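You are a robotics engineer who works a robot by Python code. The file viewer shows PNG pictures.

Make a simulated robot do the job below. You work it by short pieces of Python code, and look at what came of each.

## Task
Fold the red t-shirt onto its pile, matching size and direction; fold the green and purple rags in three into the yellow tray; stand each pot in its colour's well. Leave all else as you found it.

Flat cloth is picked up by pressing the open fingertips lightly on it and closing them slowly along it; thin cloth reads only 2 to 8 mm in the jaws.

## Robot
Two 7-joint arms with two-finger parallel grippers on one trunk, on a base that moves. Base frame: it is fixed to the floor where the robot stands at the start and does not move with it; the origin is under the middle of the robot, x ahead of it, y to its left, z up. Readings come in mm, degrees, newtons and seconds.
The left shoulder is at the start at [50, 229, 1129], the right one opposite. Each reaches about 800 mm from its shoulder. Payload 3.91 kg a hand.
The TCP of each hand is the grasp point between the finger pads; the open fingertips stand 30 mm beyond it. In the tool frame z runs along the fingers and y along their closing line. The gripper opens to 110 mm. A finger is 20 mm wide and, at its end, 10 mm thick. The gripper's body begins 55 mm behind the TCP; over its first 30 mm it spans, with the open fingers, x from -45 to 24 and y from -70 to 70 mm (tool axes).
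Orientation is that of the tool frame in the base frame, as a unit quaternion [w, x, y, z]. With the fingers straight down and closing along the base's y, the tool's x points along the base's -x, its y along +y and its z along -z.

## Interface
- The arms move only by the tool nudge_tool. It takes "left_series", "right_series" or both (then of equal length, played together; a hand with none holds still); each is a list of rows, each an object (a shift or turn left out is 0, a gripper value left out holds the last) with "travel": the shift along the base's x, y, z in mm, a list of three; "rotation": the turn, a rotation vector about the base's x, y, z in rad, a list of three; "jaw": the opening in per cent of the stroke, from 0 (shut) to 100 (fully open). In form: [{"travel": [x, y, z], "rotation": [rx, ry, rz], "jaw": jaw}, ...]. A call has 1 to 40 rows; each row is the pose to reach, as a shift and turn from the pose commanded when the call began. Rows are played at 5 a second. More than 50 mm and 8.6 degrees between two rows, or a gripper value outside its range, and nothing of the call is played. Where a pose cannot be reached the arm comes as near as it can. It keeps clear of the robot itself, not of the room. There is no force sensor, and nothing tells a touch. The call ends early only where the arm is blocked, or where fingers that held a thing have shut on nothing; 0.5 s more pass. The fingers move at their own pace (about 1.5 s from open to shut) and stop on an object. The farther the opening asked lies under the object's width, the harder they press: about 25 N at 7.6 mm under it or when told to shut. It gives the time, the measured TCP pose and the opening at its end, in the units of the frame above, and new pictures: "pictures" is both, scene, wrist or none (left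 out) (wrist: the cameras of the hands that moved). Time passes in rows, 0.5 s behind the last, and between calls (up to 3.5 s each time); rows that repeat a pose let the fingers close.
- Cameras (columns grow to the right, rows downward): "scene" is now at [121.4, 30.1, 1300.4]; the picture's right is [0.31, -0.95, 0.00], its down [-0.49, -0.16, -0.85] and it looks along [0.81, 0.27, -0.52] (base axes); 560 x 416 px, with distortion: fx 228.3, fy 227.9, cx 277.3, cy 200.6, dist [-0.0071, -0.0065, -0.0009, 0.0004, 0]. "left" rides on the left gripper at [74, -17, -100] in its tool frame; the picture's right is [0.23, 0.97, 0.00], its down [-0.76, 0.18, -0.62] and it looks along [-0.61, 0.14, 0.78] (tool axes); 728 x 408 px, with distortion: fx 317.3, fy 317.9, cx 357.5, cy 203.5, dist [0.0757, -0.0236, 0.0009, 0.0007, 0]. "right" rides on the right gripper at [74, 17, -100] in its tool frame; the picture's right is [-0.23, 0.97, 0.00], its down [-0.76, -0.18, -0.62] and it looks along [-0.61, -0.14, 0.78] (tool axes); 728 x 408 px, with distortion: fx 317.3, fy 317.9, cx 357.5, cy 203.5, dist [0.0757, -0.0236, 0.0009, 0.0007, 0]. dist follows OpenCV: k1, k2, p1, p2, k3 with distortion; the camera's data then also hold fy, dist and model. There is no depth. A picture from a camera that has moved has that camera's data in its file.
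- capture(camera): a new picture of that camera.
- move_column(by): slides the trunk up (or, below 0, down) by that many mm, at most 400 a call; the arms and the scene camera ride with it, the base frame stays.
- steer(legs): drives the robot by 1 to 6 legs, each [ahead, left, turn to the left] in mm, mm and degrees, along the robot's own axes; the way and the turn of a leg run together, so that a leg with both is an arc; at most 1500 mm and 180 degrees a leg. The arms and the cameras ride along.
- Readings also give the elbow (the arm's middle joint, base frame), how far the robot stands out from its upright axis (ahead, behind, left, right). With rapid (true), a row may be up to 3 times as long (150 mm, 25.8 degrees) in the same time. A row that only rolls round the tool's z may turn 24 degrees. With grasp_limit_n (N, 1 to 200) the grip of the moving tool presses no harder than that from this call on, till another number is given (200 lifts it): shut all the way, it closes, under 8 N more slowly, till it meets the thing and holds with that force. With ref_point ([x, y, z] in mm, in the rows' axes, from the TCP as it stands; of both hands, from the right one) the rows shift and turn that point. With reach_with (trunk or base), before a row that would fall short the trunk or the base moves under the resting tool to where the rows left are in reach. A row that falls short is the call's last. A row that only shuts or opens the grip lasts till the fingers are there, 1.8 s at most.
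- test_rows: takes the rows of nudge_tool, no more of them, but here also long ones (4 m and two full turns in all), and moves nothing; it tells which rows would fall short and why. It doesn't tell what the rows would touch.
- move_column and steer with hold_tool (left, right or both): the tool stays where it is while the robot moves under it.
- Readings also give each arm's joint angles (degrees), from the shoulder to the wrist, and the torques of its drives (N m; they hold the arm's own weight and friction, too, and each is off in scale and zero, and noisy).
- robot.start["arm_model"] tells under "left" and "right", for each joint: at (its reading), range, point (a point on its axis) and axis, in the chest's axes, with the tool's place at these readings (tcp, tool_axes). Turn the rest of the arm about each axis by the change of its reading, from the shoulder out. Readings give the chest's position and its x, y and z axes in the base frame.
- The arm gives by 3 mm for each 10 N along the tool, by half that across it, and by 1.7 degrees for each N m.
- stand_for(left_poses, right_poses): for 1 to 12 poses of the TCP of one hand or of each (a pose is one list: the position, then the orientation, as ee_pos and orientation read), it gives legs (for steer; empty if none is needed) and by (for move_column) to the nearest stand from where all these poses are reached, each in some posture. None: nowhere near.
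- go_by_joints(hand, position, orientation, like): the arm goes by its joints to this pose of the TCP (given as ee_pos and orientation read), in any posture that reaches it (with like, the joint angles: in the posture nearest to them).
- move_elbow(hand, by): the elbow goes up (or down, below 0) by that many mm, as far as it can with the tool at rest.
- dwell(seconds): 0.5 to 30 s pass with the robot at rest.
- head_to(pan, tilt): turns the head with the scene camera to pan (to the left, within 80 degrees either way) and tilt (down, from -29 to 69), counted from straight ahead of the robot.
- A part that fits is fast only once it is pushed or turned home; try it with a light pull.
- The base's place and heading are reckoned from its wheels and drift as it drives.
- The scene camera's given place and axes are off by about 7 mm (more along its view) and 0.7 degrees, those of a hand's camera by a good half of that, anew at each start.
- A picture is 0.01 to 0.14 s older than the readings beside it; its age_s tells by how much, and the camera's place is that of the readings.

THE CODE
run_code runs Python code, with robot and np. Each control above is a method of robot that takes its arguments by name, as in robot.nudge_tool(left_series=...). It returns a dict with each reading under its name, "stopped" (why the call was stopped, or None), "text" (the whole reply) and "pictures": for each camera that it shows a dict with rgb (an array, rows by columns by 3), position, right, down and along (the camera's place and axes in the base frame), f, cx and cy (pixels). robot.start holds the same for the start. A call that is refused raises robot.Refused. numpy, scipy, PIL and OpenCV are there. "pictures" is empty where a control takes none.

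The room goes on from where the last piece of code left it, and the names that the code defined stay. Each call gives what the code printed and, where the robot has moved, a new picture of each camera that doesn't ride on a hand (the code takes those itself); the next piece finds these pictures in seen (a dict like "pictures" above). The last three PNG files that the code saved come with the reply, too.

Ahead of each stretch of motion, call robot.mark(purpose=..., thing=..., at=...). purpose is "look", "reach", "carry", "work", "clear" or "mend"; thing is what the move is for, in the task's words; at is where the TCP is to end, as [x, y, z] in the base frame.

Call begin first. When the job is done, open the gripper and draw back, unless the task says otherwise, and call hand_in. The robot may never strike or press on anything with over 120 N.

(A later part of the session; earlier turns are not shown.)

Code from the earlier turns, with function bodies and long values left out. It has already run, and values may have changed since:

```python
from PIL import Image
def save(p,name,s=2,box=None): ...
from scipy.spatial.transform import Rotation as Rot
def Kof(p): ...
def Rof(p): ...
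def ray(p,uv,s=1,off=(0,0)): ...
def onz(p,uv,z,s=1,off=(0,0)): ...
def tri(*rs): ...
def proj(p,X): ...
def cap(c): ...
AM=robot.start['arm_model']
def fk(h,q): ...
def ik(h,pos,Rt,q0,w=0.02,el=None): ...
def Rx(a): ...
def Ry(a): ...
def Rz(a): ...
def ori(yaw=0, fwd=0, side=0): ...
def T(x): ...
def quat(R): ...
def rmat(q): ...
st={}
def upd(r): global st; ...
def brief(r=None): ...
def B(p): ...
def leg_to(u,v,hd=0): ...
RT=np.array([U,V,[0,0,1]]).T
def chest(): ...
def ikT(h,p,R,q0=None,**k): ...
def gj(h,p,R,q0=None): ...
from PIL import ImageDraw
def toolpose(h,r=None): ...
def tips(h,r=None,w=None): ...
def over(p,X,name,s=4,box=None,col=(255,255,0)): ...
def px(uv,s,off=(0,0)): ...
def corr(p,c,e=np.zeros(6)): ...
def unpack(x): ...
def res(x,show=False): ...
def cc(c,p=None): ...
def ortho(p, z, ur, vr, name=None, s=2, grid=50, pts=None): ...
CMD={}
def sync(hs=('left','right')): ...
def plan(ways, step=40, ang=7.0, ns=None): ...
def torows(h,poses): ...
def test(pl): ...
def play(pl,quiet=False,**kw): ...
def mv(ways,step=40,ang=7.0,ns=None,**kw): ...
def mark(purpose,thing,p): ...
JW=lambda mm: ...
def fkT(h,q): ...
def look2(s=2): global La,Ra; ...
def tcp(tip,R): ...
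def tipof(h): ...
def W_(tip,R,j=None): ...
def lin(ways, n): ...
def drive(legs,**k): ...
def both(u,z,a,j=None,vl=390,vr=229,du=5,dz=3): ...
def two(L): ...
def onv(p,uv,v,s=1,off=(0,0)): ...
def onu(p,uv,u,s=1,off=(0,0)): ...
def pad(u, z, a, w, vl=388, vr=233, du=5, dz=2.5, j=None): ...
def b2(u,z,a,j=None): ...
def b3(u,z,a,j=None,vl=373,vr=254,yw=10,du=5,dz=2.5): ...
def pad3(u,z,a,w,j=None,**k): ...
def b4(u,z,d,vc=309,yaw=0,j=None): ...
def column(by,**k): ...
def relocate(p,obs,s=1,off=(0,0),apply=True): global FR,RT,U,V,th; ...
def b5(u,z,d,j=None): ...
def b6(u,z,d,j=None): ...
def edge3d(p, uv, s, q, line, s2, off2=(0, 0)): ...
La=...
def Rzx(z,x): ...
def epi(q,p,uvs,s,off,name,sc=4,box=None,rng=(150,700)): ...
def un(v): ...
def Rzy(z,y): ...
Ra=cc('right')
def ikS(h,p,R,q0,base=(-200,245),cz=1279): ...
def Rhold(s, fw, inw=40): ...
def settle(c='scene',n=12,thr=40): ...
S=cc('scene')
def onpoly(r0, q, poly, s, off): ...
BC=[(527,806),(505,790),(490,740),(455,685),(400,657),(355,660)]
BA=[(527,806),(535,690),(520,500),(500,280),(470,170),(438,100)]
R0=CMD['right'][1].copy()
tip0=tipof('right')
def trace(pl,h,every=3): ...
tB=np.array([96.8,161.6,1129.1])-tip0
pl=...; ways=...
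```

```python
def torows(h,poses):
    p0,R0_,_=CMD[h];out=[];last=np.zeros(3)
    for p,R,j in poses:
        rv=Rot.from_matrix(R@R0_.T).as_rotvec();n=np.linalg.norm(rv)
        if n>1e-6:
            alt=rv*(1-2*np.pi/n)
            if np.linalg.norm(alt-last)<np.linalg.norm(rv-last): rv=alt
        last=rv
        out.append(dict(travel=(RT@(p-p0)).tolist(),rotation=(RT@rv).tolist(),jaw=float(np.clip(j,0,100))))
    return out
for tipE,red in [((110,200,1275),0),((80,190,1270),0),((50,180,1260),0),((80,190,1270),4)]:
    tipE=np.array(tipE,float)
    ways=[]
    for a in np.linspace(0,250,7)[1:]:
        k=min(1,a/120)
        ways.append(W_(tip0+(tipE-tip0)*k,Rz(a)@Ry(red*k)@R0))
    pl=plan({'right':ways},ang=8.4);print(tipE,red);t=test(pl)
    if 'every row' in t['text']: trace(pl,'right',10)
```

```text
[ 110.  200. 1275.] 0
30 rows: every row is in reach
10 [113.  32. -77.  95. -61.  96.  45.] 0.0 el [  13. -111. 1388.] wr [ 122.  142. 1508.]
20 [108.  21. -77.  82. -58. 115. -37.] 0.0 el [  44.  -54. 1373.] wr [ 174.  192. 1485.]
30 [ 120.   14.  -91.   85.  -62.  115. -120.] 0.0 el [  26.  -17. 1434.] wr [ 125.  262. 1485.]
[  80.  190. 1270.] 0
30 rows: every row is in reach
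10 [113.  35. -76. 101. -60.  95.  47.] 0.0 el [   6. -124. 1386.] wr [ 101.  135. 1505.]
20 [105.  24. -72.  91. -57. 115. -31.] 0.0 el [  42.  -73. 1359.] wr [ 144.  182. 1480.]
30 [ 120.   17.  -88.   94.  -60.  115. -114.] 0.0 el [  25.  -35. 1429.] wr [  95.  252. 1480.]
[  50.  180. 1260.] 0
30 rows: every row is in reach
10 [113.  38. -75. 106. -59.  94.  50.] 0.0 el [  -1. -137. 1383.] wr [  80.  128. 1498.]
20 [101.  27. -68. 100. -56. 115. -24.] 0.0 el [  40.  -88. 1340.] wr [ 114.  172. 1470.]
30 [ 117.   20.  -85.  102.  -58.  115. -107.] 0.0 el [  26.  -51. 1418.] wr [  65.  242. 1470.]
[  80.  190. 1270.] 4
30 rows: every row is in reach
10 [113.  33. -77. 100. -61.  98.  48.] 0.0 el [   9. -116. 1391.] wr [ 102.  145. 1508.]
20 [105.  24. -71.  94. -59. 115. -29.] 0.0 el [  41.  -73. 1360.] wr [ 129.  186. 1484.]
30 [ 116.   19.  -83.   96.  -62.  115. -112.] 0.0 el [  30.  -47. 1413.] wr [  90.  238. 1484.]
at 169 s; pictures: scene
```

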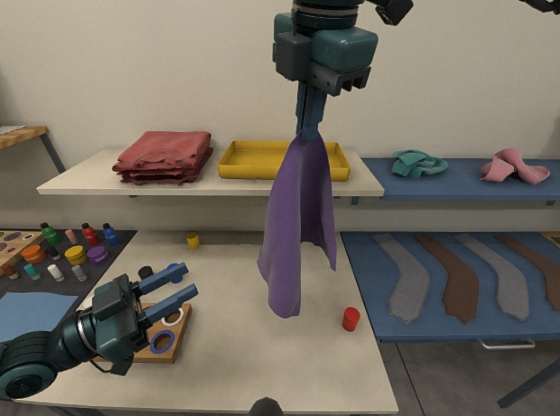

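```python
tipE=np.array([80,190,1270.]);Bp=tipE+Rz(250)@tB
d=Rz(250)@un([0.95,0.03,-0.3]);RL=Rzx(d,[0,0,-1])
RL0=CMD['left'][1].copy();tl0=tipof('left');tlE=Bp-95*d+13*(-RL[:,0])
print(Bp,tlE,d)
L=[]
for i,a in enumerate(np.linspace(0,250,7)[1:]):
    k=min(1,a/120);b=(i+1)/6
    Rl=Rot.from_rotvec(b*Rot.from_matrix(RL@RL0.T).as_rotvec()).as_matrix()@RL0
    L.append((W_(tl0+(tlE-tl0)*b**2,Rl,JW(38)),W_(tip0+(tipE-tip0)*k,Rz(a)@R0)))
pl=plan(two(L),ang=8.4,ns=[6,5,5,5,6,8]);t=test(pl);trace(pl,'left',7)
if 'every row' in t['text']:
    mark('reach','purple rag',tcp(tlE,RL));play(pl);upd(robot.dwell(seconds=2.0))
    S=cc('scene');save(S,'s.png',2);look2()
```

```text
[  43.3  260.  1049.1] [  70.4  342.3 1090.1] [-0.3 -0.9 -0.3]
35 rows: every row is in reach
7 [  88.   83. -123.  131.   38.   30.   22.] 0.0 el [-192.  799. 1267.] wr [ -15.  598. 1129.]
14 [  98.   78. -128.  124.   16.   35.   47.] 0.0 el [-162.  793. 1278.] wr [  28.  604. 1143.]
21 [ 103.   68. -131.  117.    7.   43.   57.] 0.0 el [-115.  776. 1296.] wr [  74.  591. 1153.]
28 [ 104.   59. -132.  111.    4.   49.   60.] 0.0 el [ -72.  752. 1309.] wr [ 109.  567. 1156.]
35 [ 104.   51. -132.  106.    2.   53.   62.] 0.0 el [ -39.  726. 1317.] wr [ 136.  542. 1156.]
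t 176.2 stopped None base [152.6, 22.7, 10.0] chest [153.2, 23.1, 1279.5] out [480.0, 300.0, 540.0, 350.0]
  left T [  79.8  368.9 1098.6] w 39.2 q [  99.3   53.4 -125.5  105.9   -3.8   53.1   67.2] el [ -45.3  733.4 1300.1] tq [14.7 -0.3  6.6  0.3  0.7  0.3  0.1]
  right T [  82.3  198.7 1298.7] w 2.0 q [ 133.    15.5 -104.7   93.8  -50.4  103.9 -122.1] el [ -12.4  -27.8 1483. ] tq [12.1  2.2  4.4 -3.4  0.1  0.5 -0.1]
  err {'left': array([ 0.4, -0.6, -0.5]), 'right': array([0.2, 0.2, 0. ])}
at 180 s; pictures: scene, s.png, a.png, b.png
```

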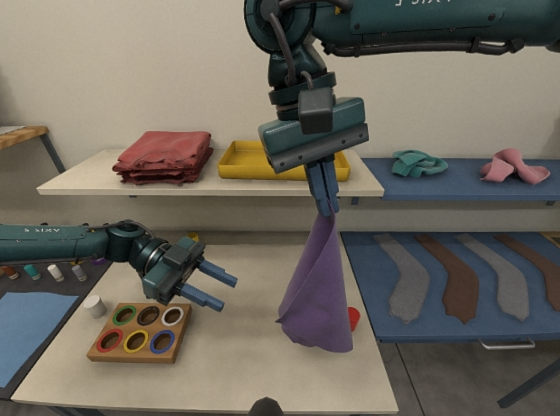

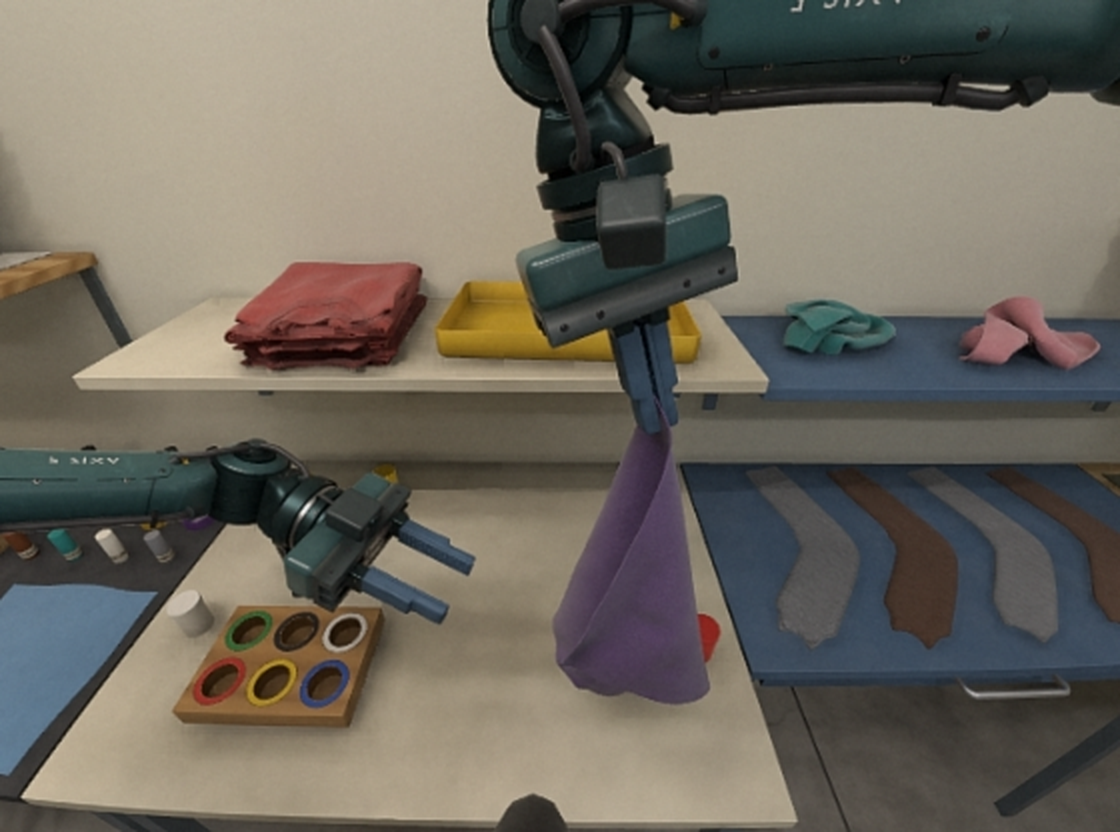

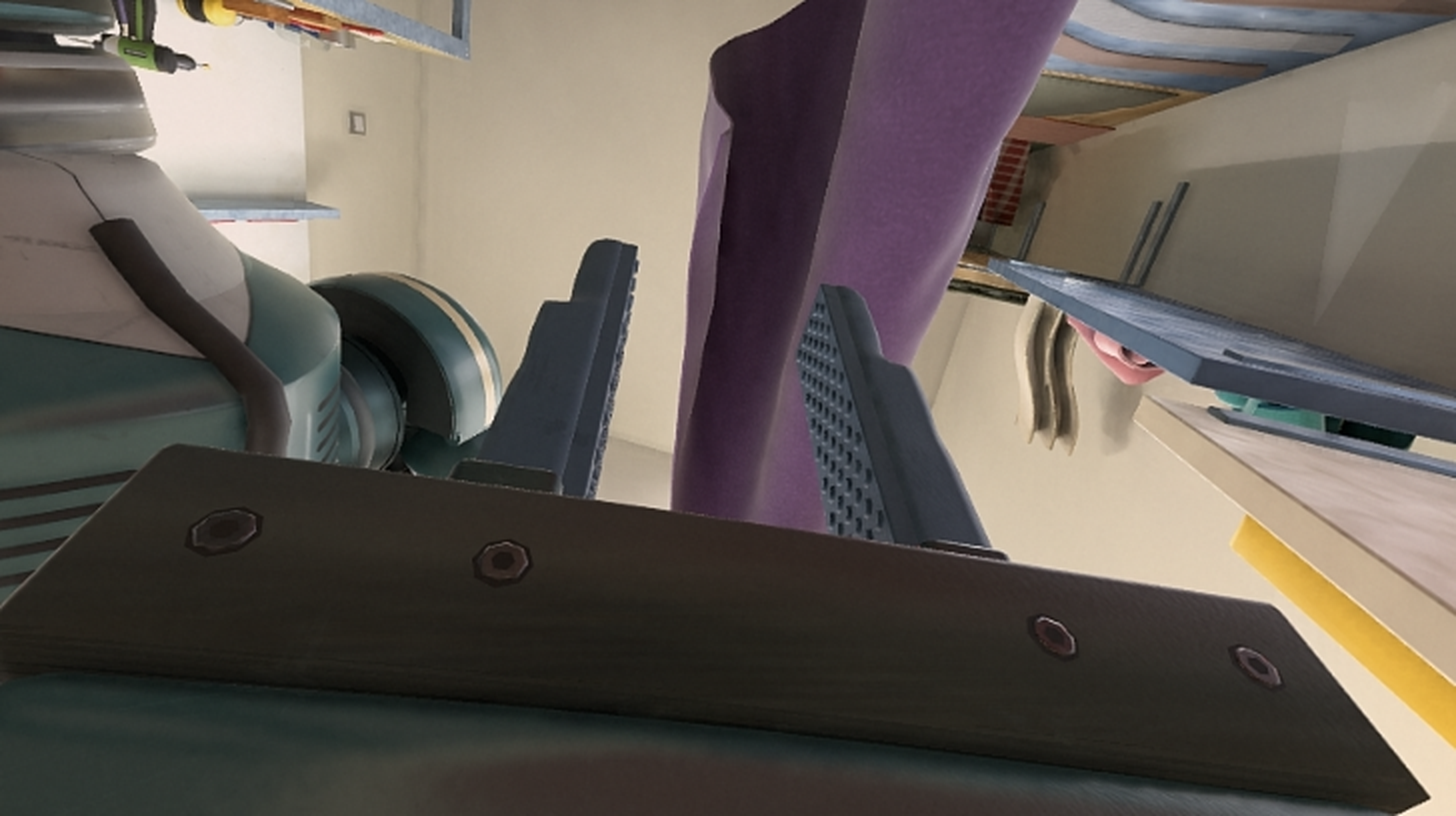

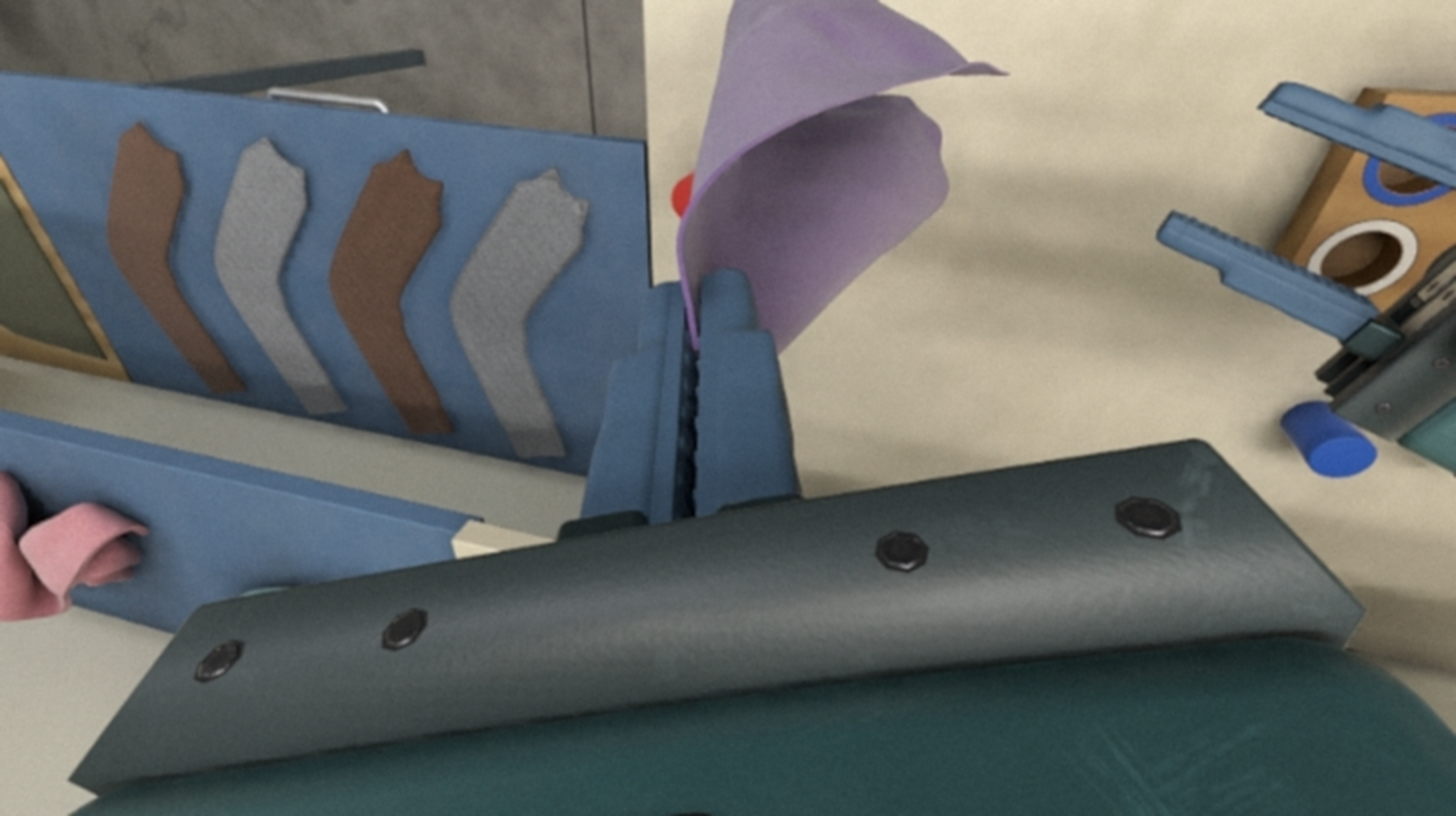

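```python
X,e=tri(ray(S,(557,670),2),ray(Ra,(1008,73),2),ray(La,(733,125),2));print(T(X),e)
X,e=tri(ray(Ra,(1008,73),2),ray(La,(733,125),2));print(T(X),e);Bm=T(X)
BCl=[(733,125),(718,100),(710,70),(716,48),(770,28)]
for uv in [(975,62),(945,35),(900,10)]: print('BC',onpoly(ray(Ra,uv,2),La,BCl,2,(0,0)))
BAl=[(733,125),(722,200),(714,310),(695,400),(680,500)]
for uv in [(950,75),(900,86),(835,104)]: print('BA',onpoly(ray(Ra,uv,2),La,BAl,2,(0,0)))
R2=cc('right');L2=cc('left');S2=cc('scene')
save(R2,'b.png',5,(400,0,560,100));save(L2,'a.png',5,(290,0,450,160));save(S2,'s.png',5,(230,250,370,370))
```

```text
[  43.9  261.2 1046.2] [13.0, 10.4, 4.7]
[  50.   264.2 1051.1] [3.6, 3.6]
BC (array([  50.9,  250.9, 1021. ]), 2.1)
BC (array([  42.4,  234. , 1019. ]), 0.1)
BC (array([  33.2,  210.8, 1016.7]), 0.0)
BA (array([  47.1,  237.1, 1119.8]), 0.0)
BA (array([  44.7,  221.7, 1169.5]), 0.1)
BA (array([  43.9,  207.3, 1213. ]), 0.0)
at 180 s; pictures: b.png, a.png, s.png
```

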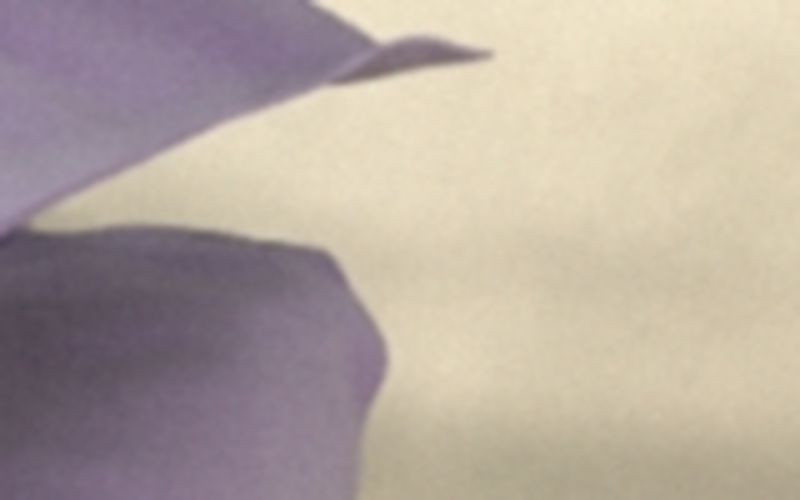

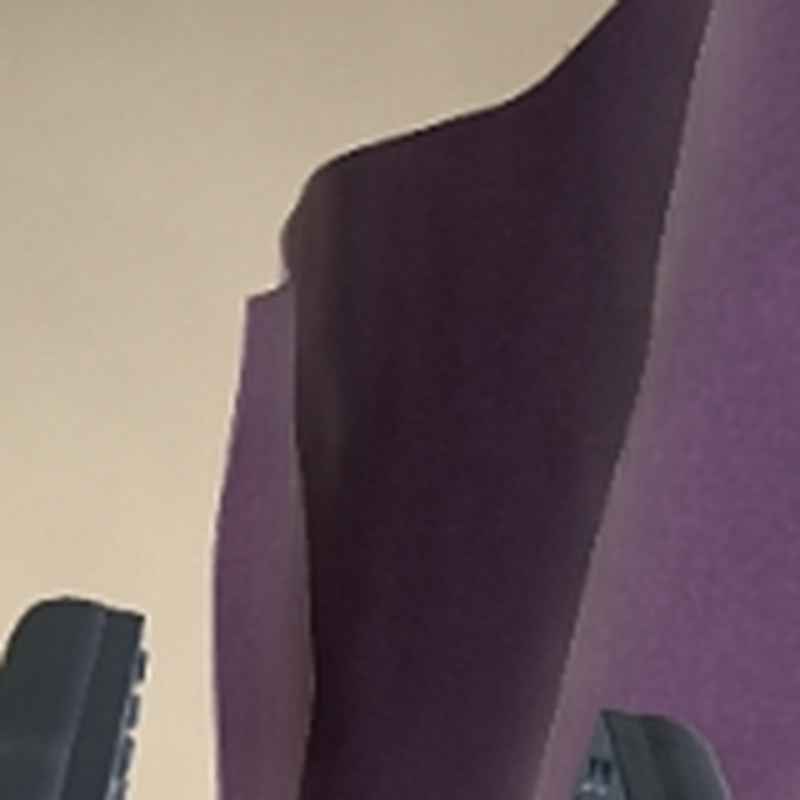

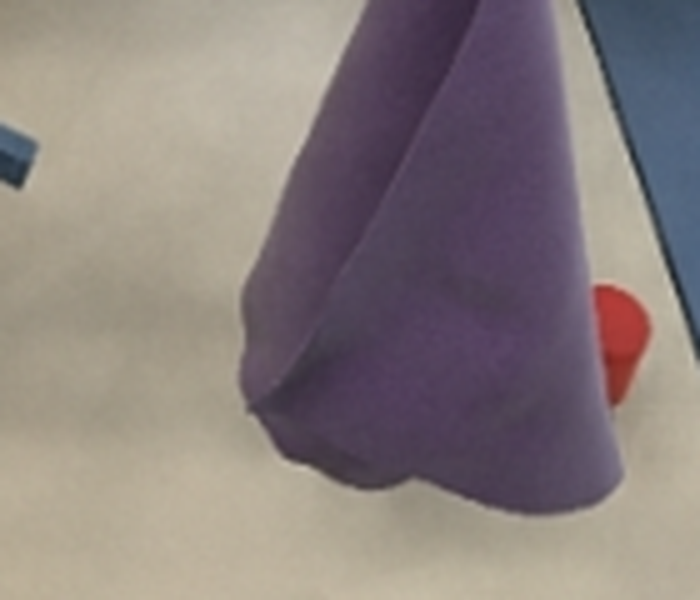

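```python
R2=cc('right');L2=cc('left');S2=cc('scene')
save(R2,'b.png',5,(400,0,560,100));save(L2,'a.png',5,(290,0,450,160));save(S2,'s.png',5,(230,250,370,370))
```

```text
at 180 s; pictures: b.png, a.png, s.png
```

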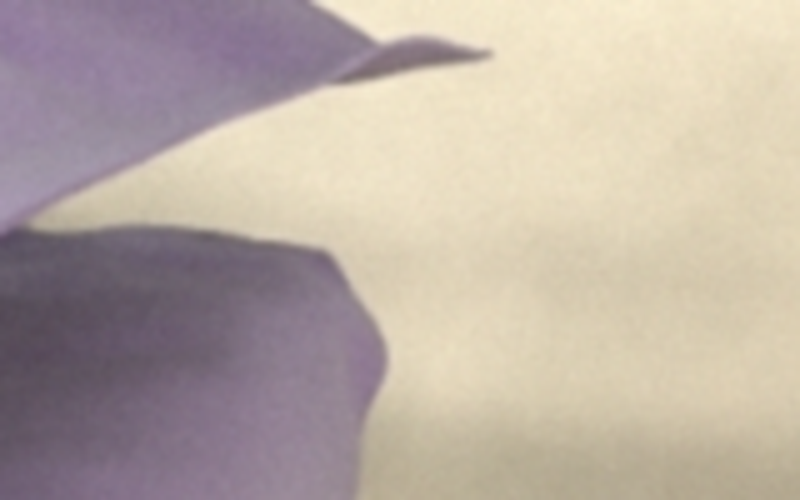

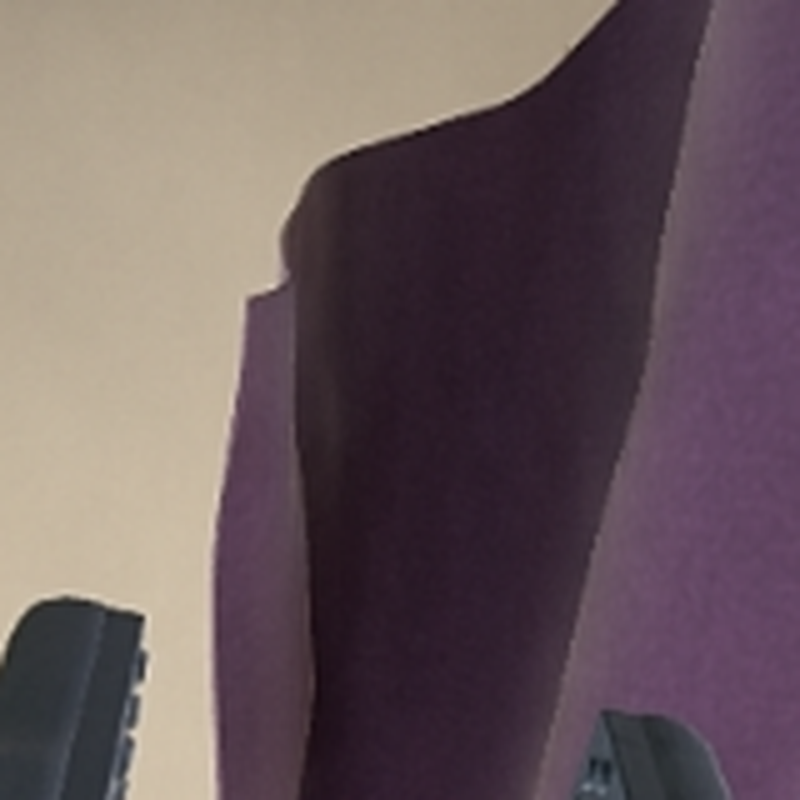

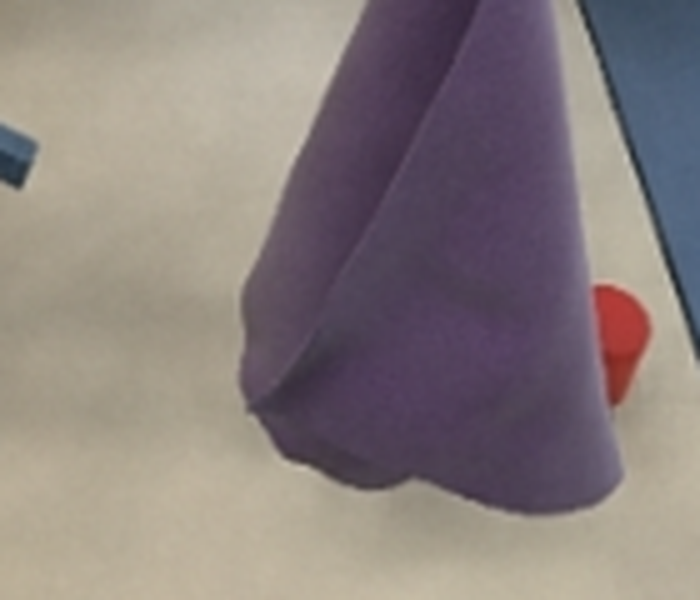

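```python
X,e=tri(ray(S2,(247,409),5,(230,250)),ray(R2,(493,54),5,(400,0)),ray(L2,(247,297),5,(290,0)));print(T(X),e);Bm2=T(X)
RL=CMD['left'][1].copy();tl=tipof('left')
print('in left tool frame from tip',RL.T@(Bm2-tl),RL.T@(Bm-tl),RL.T@(Bp-tl))
BCl=[(247,297),(288,280),(281,235),(320,168),(430,130)]
for uv in [(420,37),(370,42),(310,3)]: 
    P,e=onpoly(ray(R2,uv,5,(400,0)),L2,BCl,5,(290,0));print('BC',P,e,RL.T@(P-Bm2))
BAl=[(247,297),(232,420),(213,560),(218,800)]
for uv in [(400,71),(330,84),(220,126)]: 
    P,e=onpoly(ray(R2,uv,5,(400,0)),L2,BAl,5,(290,0));print('BA',P,e,RL.T@(P-Bm2))
```

```text
[  30.7  256.4 1052.4] [1.9, 4.8, 4.9]
in left tool frame from tip [  7.6 -10.8 100.9] [12.9  5.  88.5] [13. -0. 95.]
BC [  33.5  241.8 1030.9] 0.1 [16.6  7.2 19. ]
BC [  34.5  233.3 1028.2] 0.1 [16.8 10.8 27.1]
BC [  28.8  221.3 1027.7] 0.1 [13.3  9.2 39.9]
BA [  30.7  237.2 1123.9] 1.8 [-73.7   6.   -4.1]
BA [  30.4  228.8 1126. ] 3.8 [-78.1   8.4   3. ]
BA [  31.4  216.1 1129.4] 8.1 [-84.9  13.2  13.2]
at 180 s; pictures: none, as the robot has not moved
```

```python
tg=tl+RL@np.array([-3,0,122.])
pl=plan({'left':[W_(tl+RL@np.array([-3,0,85.]),RL,JW(38)),W_(tg,RL,JW(30)),W_(tg,RL,0)]},ns=[4,3,1]);t=test(pl)
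if 'every row' in t['text']:
    mark('reach','purple rag',tcp(tg,RL));play(pl)
    S=cc('scene');save(S,'s.png',5,(200,190,380,370));look2()
```

```text
8 rows: every row is in reach
t 182.9 stopped None base [152.6, 22.7, 10.0] chest [152.8, 23.3, 1279.5] out [450.0, 300.0, 480.0, 350.0]
  left T [  42.9  258.6 1065.5] w 2.0 q [  89.5   39.4 -120.   110.5   -1.1   33.2   65.4] el [   8.3  677.5 1267.1] tq [15.9  0.4  6.8  0.8  0.5  0.4  0.1]
  right T [  82.   198.8 1298.8] w 2.0 q [ 133.    15.5 -104.6   93.8  -50.5  103.9 -122.3] el [ -12.4  -27.8 1483. ] tq [12.3  1.8  4.2 -3.4 -0.   0.4 -0.1]
  err {'left': array([0.2, 0.5, 0.2])}
at 184 s; pictures: scene, s.png, a.png, b.png
```

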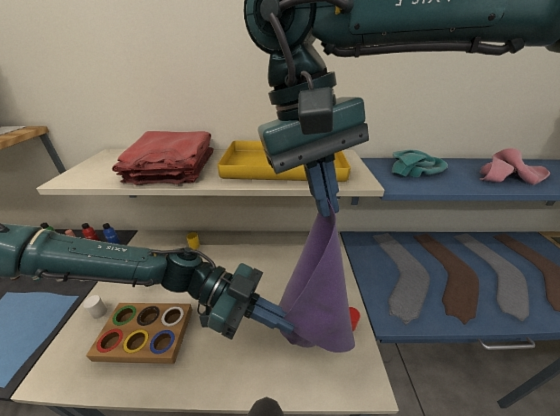

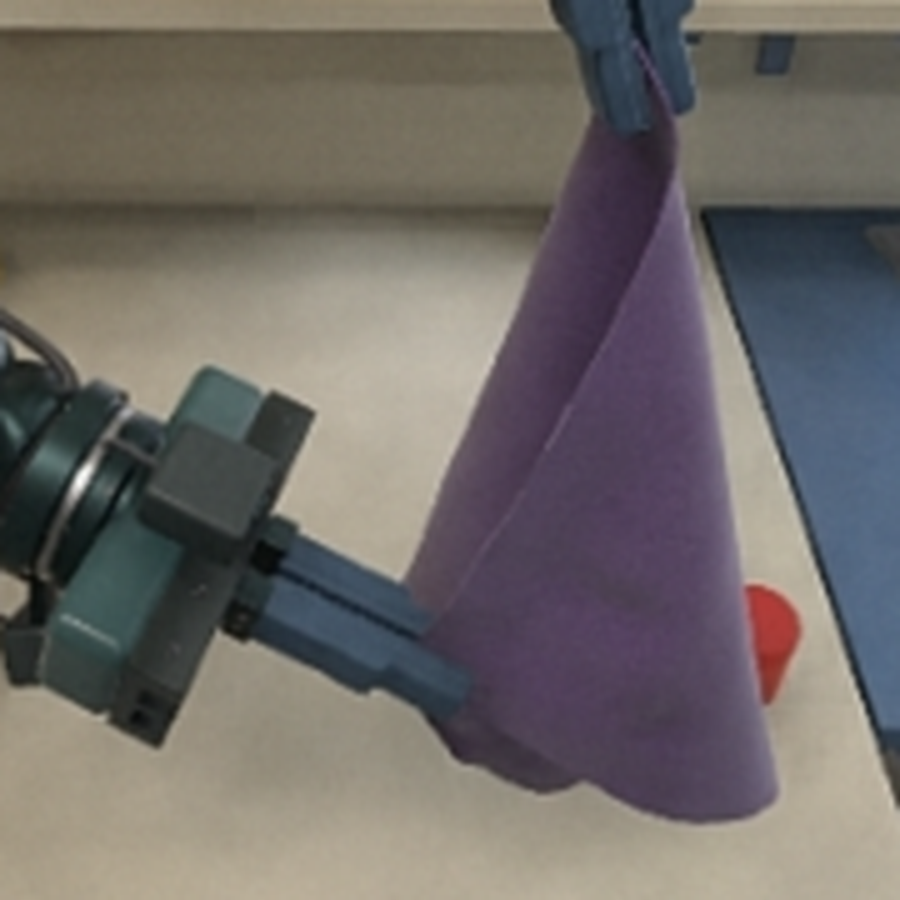

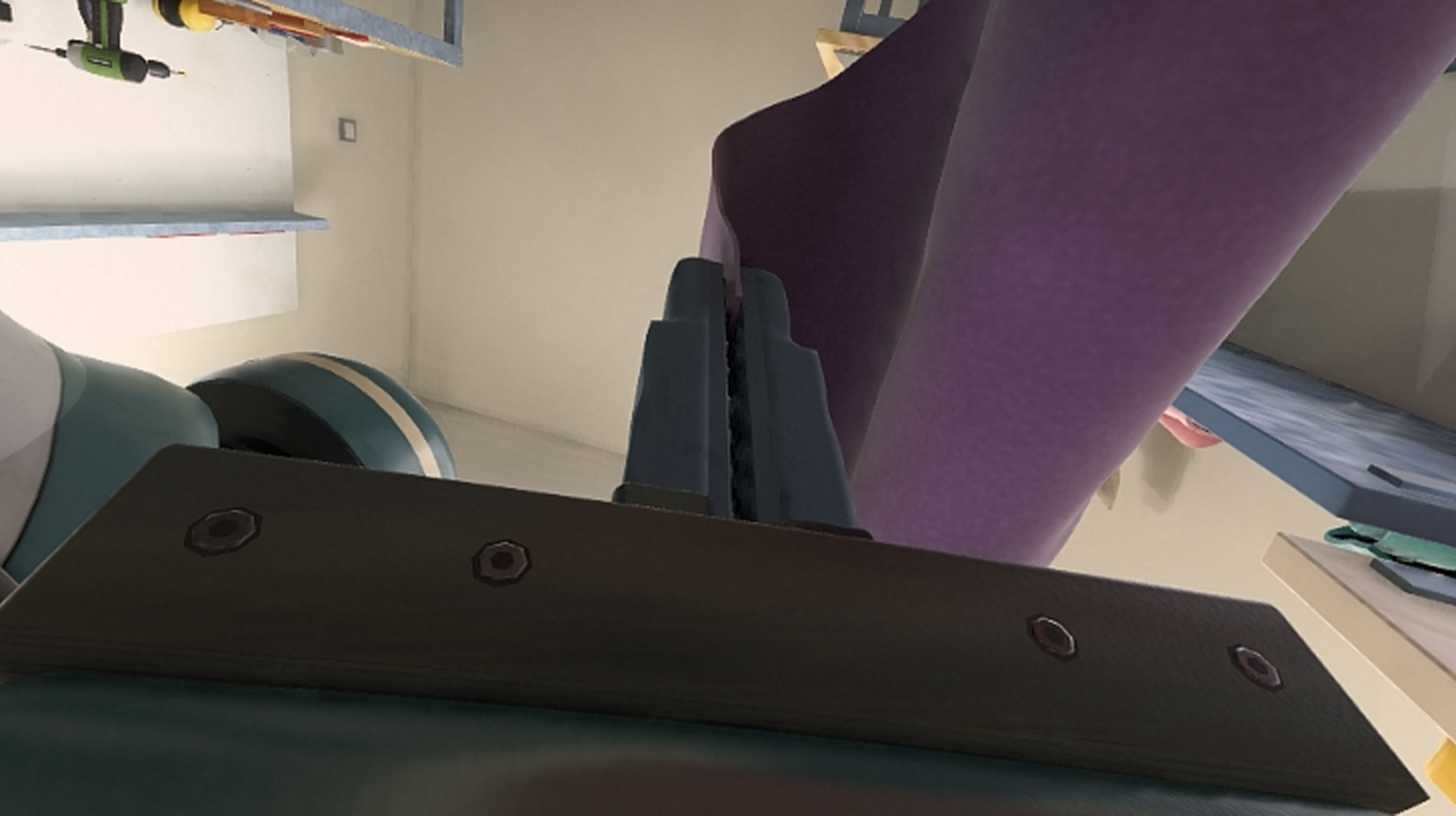

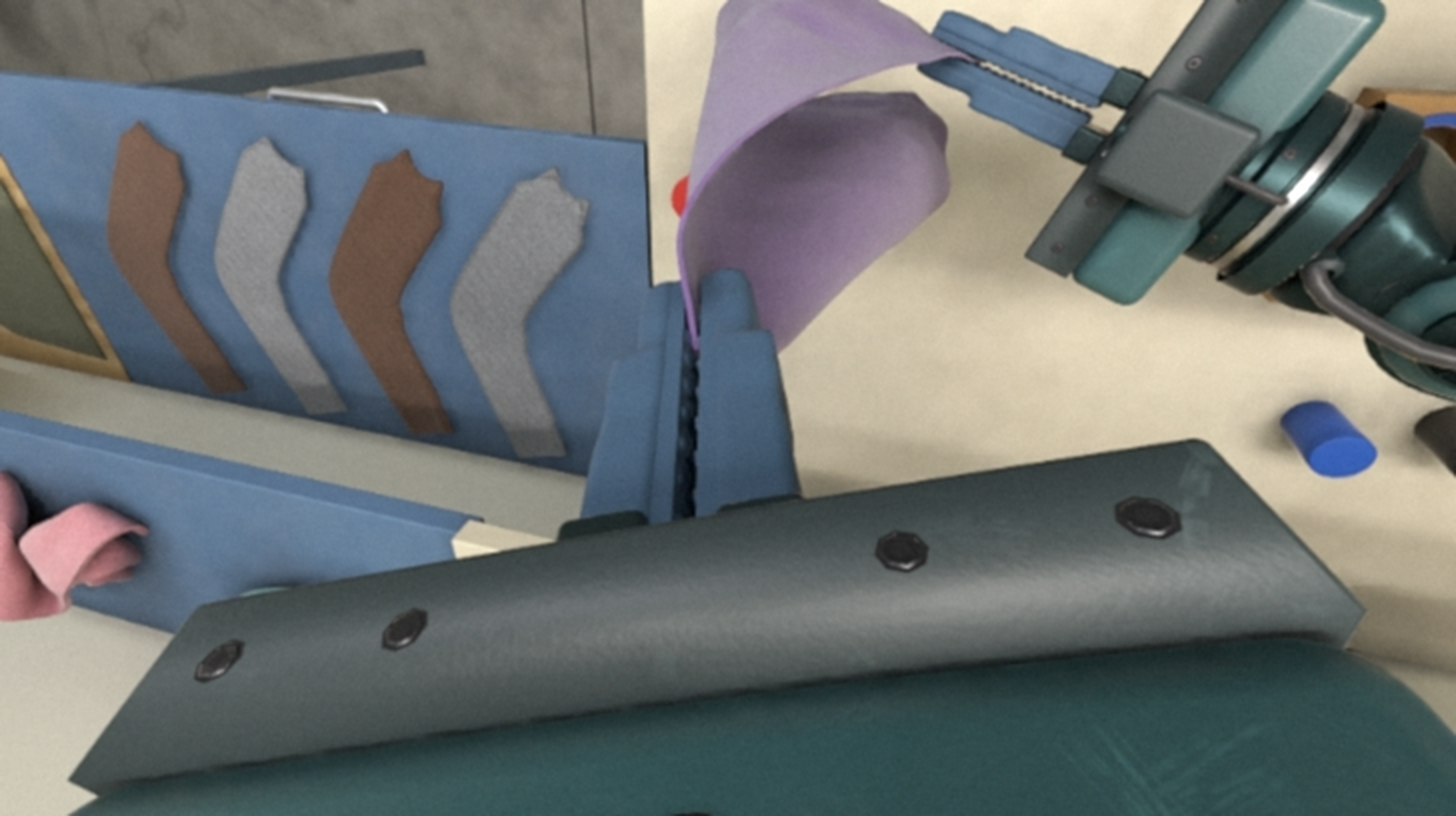

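```python
import time
try:
    import numba;print('numba',numba.__version__)
except Exception as e: print(e)
import shutil;print(shutil.which('gcc'),shutil.which('cc'))
def simfold(paths,cs,muf=0.6,muc=0.8,L=315,N=36,dt=5e-4,snap=None,hold=20,walls=None,rel=0.8):
    # paths: K x M x 4 (t,u,z,angle of fingers below forward horizontal, deg); z above floor
    paths=np.array(paths,float);K=len(paths);cs=np.broadcast_to(np.array(cs,float),(K,))[:,None]
    muf=np.broadcast_to(np.array(muf,float),(K,))[:,None];muc=np.broadcast_to(np.array(muc,float),(K,))[:,None]
    l=L/(N-1);g=9810.;Bk=g*cs**3/l**2;ks=1.2e6;kc=4e5;th_=2.5
    nh=int(round(hold/l))+1
    def held(t):
        P=np.array([[np.interp(t,p[:,0],p[:,i]) for i in(1,2,3)] for p in paths]);d=np.exp(-1j*np.radians(P[:,2]))
        return (P[:,0]+1j*P[:,1])[:,None]+d[:,None]*((np.arange(nh)-(nh-1))*l)[None]
    H=held(0);x=np.zeros((K,N),complex);x[:,:nh]=H
    a=-np.radians(paths[:,0,3])
    for i in range(nh,N):
        a=a+(-np.pi/2-a)*0.45;x[:,i]=x[:,i-1]+l*np.exp(1j*a)
    v=np.zeros_like(x);Tn=paths[:,-1,0].max();out={};idx=np.arange(N);mask=(idx[:,None]<idx[None,:-1]-2)|(idx[:,None]>idx[None,:-1]+3)
    snap=list(snap or [])+[Tn+rel-2*dt];ns=int((Tn+rel)/dt);H1=H
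    for n in range(ns):
        t=n*dt
        if n%40==0:
            H0=held(t);H1=held(t+40*dt)
            D=np.abs(x[:,:,None]-(x[:,None,1:]+x[:,None,:-1])/2);kk,ii,jj=np.nonzero((D<l*0.5+12)&mask)
        e=x[:,1:]-x[:,:-1];le=np.abs(e);tt=e/le
        f=np.full((K,N),-1j*g)
        fs=(ks*(le-l)+150*np.real((v[:,1:]-v[:,:-1])*np.conj(tt)))*tt;f[:,:-1]+=fs;f[:,1:]-=fs
        M=Bk*np.angle(tt[:,1:]/tt[:,:-1]);n1=1j*tt[:,:-1]/le[:,:-1]*M;n2=1j*tt[:,1:]/le[:,1:]*M
        f[:,:-2]-=n1;f[:,1:-1]+=n1+n2;f[:,2:]-=n2
        f-=6*v
        Nn=np.maximum(0,np.where(x.imag<1,kc*(1-x.imag)-300*v.imag,0));f+=1j*Nn-np.clip(v.real*900,-muf*Nn,muf*Nn)
        if len(kk):
            r=(x[kk,ii]-x[kk,jj])*np.conj(tt[kk,jj]);s=r.real/le[kk,jj];ok=(s>=0)&(s<1)&(np.abs(r.imag)<th_)
            if ok.any():
                k,i,j,s,r=kk[ok],ii[ok],jj[ok],s[ok],r[ok];tj=tt[k,j];sg=np.sign(r.imag)
                w=(v[k,i]-(1-s)*v[k,j]-s*v[k,j+1])*np.conj(tj)
                Nc=np.maximum(0,kc/2*(th_-np.abs(r.imag))-80*w.imag*sg);F=(1j*sg*Nc-np.clip(w.real*250,-muc[k,0]*Nc,muc[k,0]*Nc))*tj
                np.add.at(f,(k,i),F);np.add.at(f,(k,j),-(1-s)*F);np.add.at(f,(k,j+1),-s*F)
        v+=f*dt
        if t<Tn: v[:,:nh]=(H0+(H1-H0)*((n%40+1)/40)-x[:,:nh])/dt
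        x=x+v*dt
        if snap and t>=snap[0]: out[round(snap.pop(0),2)]=x.copy()
    return out
def drawsim(out,name,labels=None,ur=(330,620),zr=330,s=1.1,cols=4):
    K=len(next(iter(out.values())));W=int((ur[1]-ur[0])*s);Hh=int(zr*s)
    im=Image.new('RGB',(W*cols,Hh*((K+cols-1)//cols)),'white');d=ImageDraw.Draw(im)
    for k in range(K):
        ox=(k%cols)*W;oy=(k//cols+1)*Hh-8
        for u in(360,555): d.line([ox+(u-ur[0])*s,oy,ox+(u-ur[0])*s,oy-37*s],fill='orange',width=2)
        for u in range(400,551,50): d.line([ox+(u-ur[0])*s,oy,ox+(u-ur[0])*s,oy+6],fill='black')
        for n,(t,x) in enumerate(out.items()):
            last=n==len(out)-1
            d.line([(ox+(p.real-ur[0])*s,oy-p.imag*s) for p in x[k]],fill='red' if last else ['#88f','#8c8','#c8c','#aaa'][n%4],width=2 if last else 1)
        if labels: d.text((ox+5,oy-Hh+12),labels[k],fill='black')
    im.save(name)
def ext(x):
    u=x.real;i=[j for j in range(1,len(u)-1) if (u[j]-u[j-1])*(u[j+1]-u[j])<0]
    return [int(round(u[j])) for j in [0]+i+[len(u)-1]][::-1],int(x.imag.max())
P1=[(0,490,330,20),(0.7,490,330,20),(1.2,490,285,20),(2.2,400,205,30),(3.4,545,120,30),(4.0,500,105,30),(5.2,425,15,30),(5.5,425,15,30)]
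t0=time.time();cs=[12,17,22,28]
o=simfold([P1]*4,cs,snap=[1.2,2.2,3.4,4.0]);print(time.time()-t0)
drawsim(o,'s.png',[str(c) for c in cs]);print([ext(x) for x in list(o.values())[-1]])
```

```text
No module named 'numba'
None None
1.7914416790008545
[([498, 408, 515, 404], 9), ([498, 418, 523, 412], 15), ([500, 415, 525, 430], 19), ([480, 591, 405], 25)]
at 184 s; pictures: s.png
```

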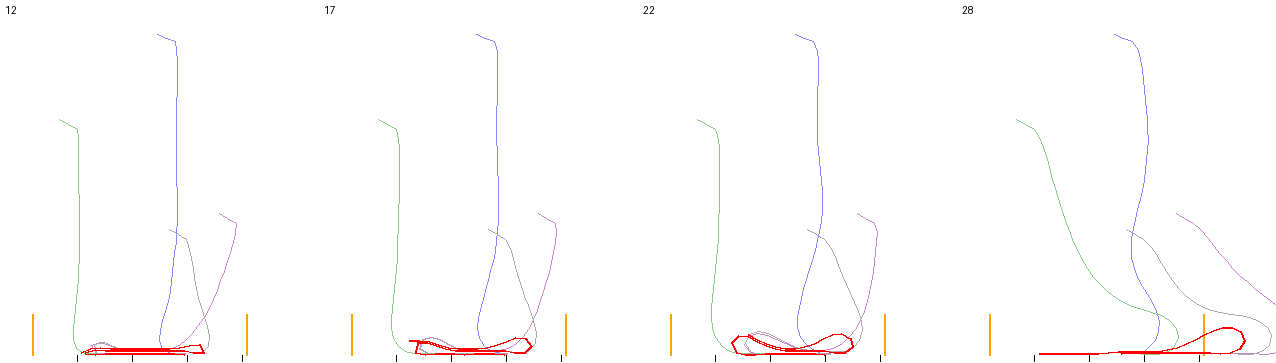

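```python
def slerp(Ra_,Rb_,a): return Rot.from_rotvec(a*Rot.from_matrix(Rb_@Ra_.T).as_rotvec()).as_matrix()@Ra_
RLh=lambda fw,inw=0: Ry(-fw)@Rx(-inw)@Rzx([0,0,-1],[0,1,0])
def edge(u,z,fw,vc=243,w=224,j=None,du=0,dz=0):
    return (W_([u+du,vc+w/2,z+dz],RLh(fw),j),W_([u,vc-w/2,z],Rhold(1,fw,45),j))
tr0=tipof('right');tl0=tipof('left');Rr0=CMD['right'][1].copy();Rl0=CMD['left'][1].copy()
trE=np.array([220,131,1515.]);fw=60
L=[]
for a,rel in [(0.33,(-30,120,-178)),(0.67,(-12,193,-92)),(1,(0,224,0))]:
    tr=tr0+(trE-tr0)*a
    L.append((W_(tr+rel,slerp(Rl0,RLh(fw),a)),W_(tr,slerp(Rr0,Rhold(1,fw,45),a))))
pl=plan(two(L),ang=8,step=36,ns=[6,6,7]);t=test(pl);trace(pl,'left',4);trace(pl,'right',4)
print([round(np.linalg.norm(tcp(a[0],-a[1])-tcp(b[0],-b[1]))) for a,b in zip(pl['left'],pl['right'])])
for (u,z,f_) in [(515,1500,70),(400,1376,60),(545,1291,60),(425,1186,55)]:
    l,r=edge(u,z,f_)
    print(u,z,ikS('left',l[0],l[1],[90,30,-30,90,0,40,60]),ikS('right',r[0],r[1],[100,30,-70,90,-60,60,-16]))
```

```text
19 rows: every row is in reach
4 [ 122.   43. -134.  123.   -5.   19.   80.] 0.0 el [ -34.  695. 1392.] wr [  79.  457. 1247.]
8 [ 155.   36. -147.  126.  -13.   18.  102.] 0.0 el [-121.  665. 1508.] wr [  55.  461. 1374.]
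12 [ 170.   31. -142.  117.  -44.   32.  137.] 0.0 el [-180.  642. 1545.] wr [  35.  438. 1495.]
16 [ 170.   24. -132.  102.  -60.   49.  149.] 0.0 el [-179.  608. 1561.] wr [  28.  391. 1579.]
19 [ 170.   17. -130.   90.  -67.   58.  149.] 0.0 el [-177.  567. 1574.] wr [  30.  355. 1625.]
4 [ 135.   27. -102.   89.  -47.   98. -116.] 0.0 el [ -34.  -87. 1479.] wr [ 119.  164. 1543.]
8 [ 137.   37. -100.   86.  -44.   89. -108.] 0.0 el [ -56. -132. 1467.] wr [ 123.   80. 1581.]
12 [138.  45. -99.  86. -43.  76. -97.] 0.0 el [ -78. -168. 1452.] wr [ 112.   15. 1596.]
16 [ 140.   50. -100.   88.  -46.   62.  -85.] 0.0 el [ -95. -187. 1443.] wr [  98.  -17. 1598.]
19 [ 143.   52. -102.   92.  -51.   49.  -72.] 0.0 el [-108. -197. 1440.] wr [  85.  -25. 1593.]
[222, 222, 221, 220, 218, 217, 215, 214, 214, 214, 215, 214, 213, 213, 213, 215, 218, 221, 224]
515 1500 (array([ 124.5,   14.9,  -93.4,   55.5, -113.6,   61.3,  137.7]), np.float64(0.0), array([ 101.8,  534.5, 1450.5])) (array([ 109.6,   21.5,  -64.3,   39.2,  -69.5,   56.2, -104.6]), np.float64(0.0), array([ 125.1,  -80.6, 1386.3]))
400 1376 (array([ 108.6,   30.6,  -75.3,   97.7, -125.7,   86.7,  153.5]), np.float64(0.0), array([ 110.6,  615.1, 1372.2])) (array([ 97. ,  48.2, -67.5,  92.1, -80.2,  48.2, -71. ]), np.float64(0.0), array([  67.9, -202.8, 1313.6]))
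545 1291 (array([  99.7,   19.4,  -83. ,   66.3, -131.7,   63.1,  144.2]), np.float64(0.0), array([ 144.2,  558.5, 1332. ])) (array([  88.6,   26.8,  -64.4,   50.5,  -70.5,   47.9, -105.4]), np.float64(0.0), array([ 135. , -107.6, 1280.9]))
425 1186 (array([  78.5,   30.9,  -69.5,  102.3, -147.1,   82.8,  154.4]), np.float64(0.0), array([ 121.6,  616.9, 1230.9])) (array([ 77.9,  49.6, -73.7,  92.9, -82. ,  32.5, -80.4]), np.float64(0.0), array([  61.9, -207.7, 1239.5]))
at 184 s; pictures: scene
```

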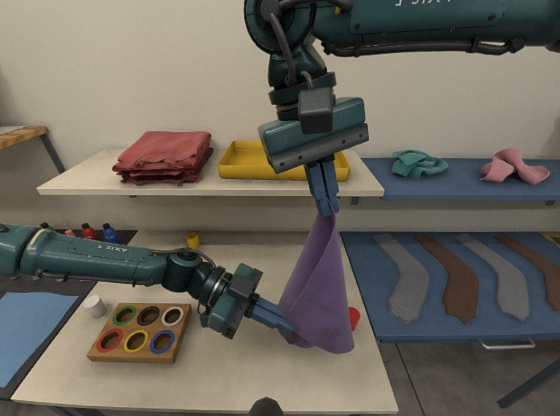

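```python
trE=np.array([200,131,1420.]);fw=55
L=[]
for a,rel in [(0.33,(-30,120,-178)),(0.67,(-12,196,-92)),(1,(0,224,0))]:
    tr=tr0+(trE-tr0)*a
    L.append((W_(tr+rel,slerp(Rl0,RLh(fw),a)),W_(tr,slerp(Rr0,Rhold(1,fw,45),a))))
pl=plan(two(L),ang=8,step=36,ns=[6,6,7]);t=test(pl)
if 'every row' in t['text']:
    mark('work','purple rag',pl['left'][-1][0]);play(pl)
    S=cc('scene');save(S,'s.png',2);look2()
```

```text
19 rows: every row is in reach
t 188.6 stopped None base [152.6, 22.7, 10.0] chest [152.8, 23.6, 1279.9] out [500.0, 300.0, 400.0, 560.0]
  left T [ 175.4  355.2 1436.8] w 2.0 q [ 167.2   21.2 -128.4  106.5  -76.    56.8  163.7] el [-164.6  591.4 1564.9] tq [ 9.6  0.1  3.2 -5.  -0.7 -0.3  0. ]
  right T [ 182.5  110.6 1432.5] w 2.0 q [ 140.4   60.7 -107.5  107.9  -55.9   42.1  -66.2] el [-126.1 -225.8 1405.9] tq [ 9.6 -4.2  5.4 -3.3  0.1 -0.8 -0.1]
  err {'left': array([-0. ,  0.2, -0.4]), 'right': array([-0.1,  0.8,  0.3])}
at 190 s; pictures: scene, s.png, a.png, b.png
```

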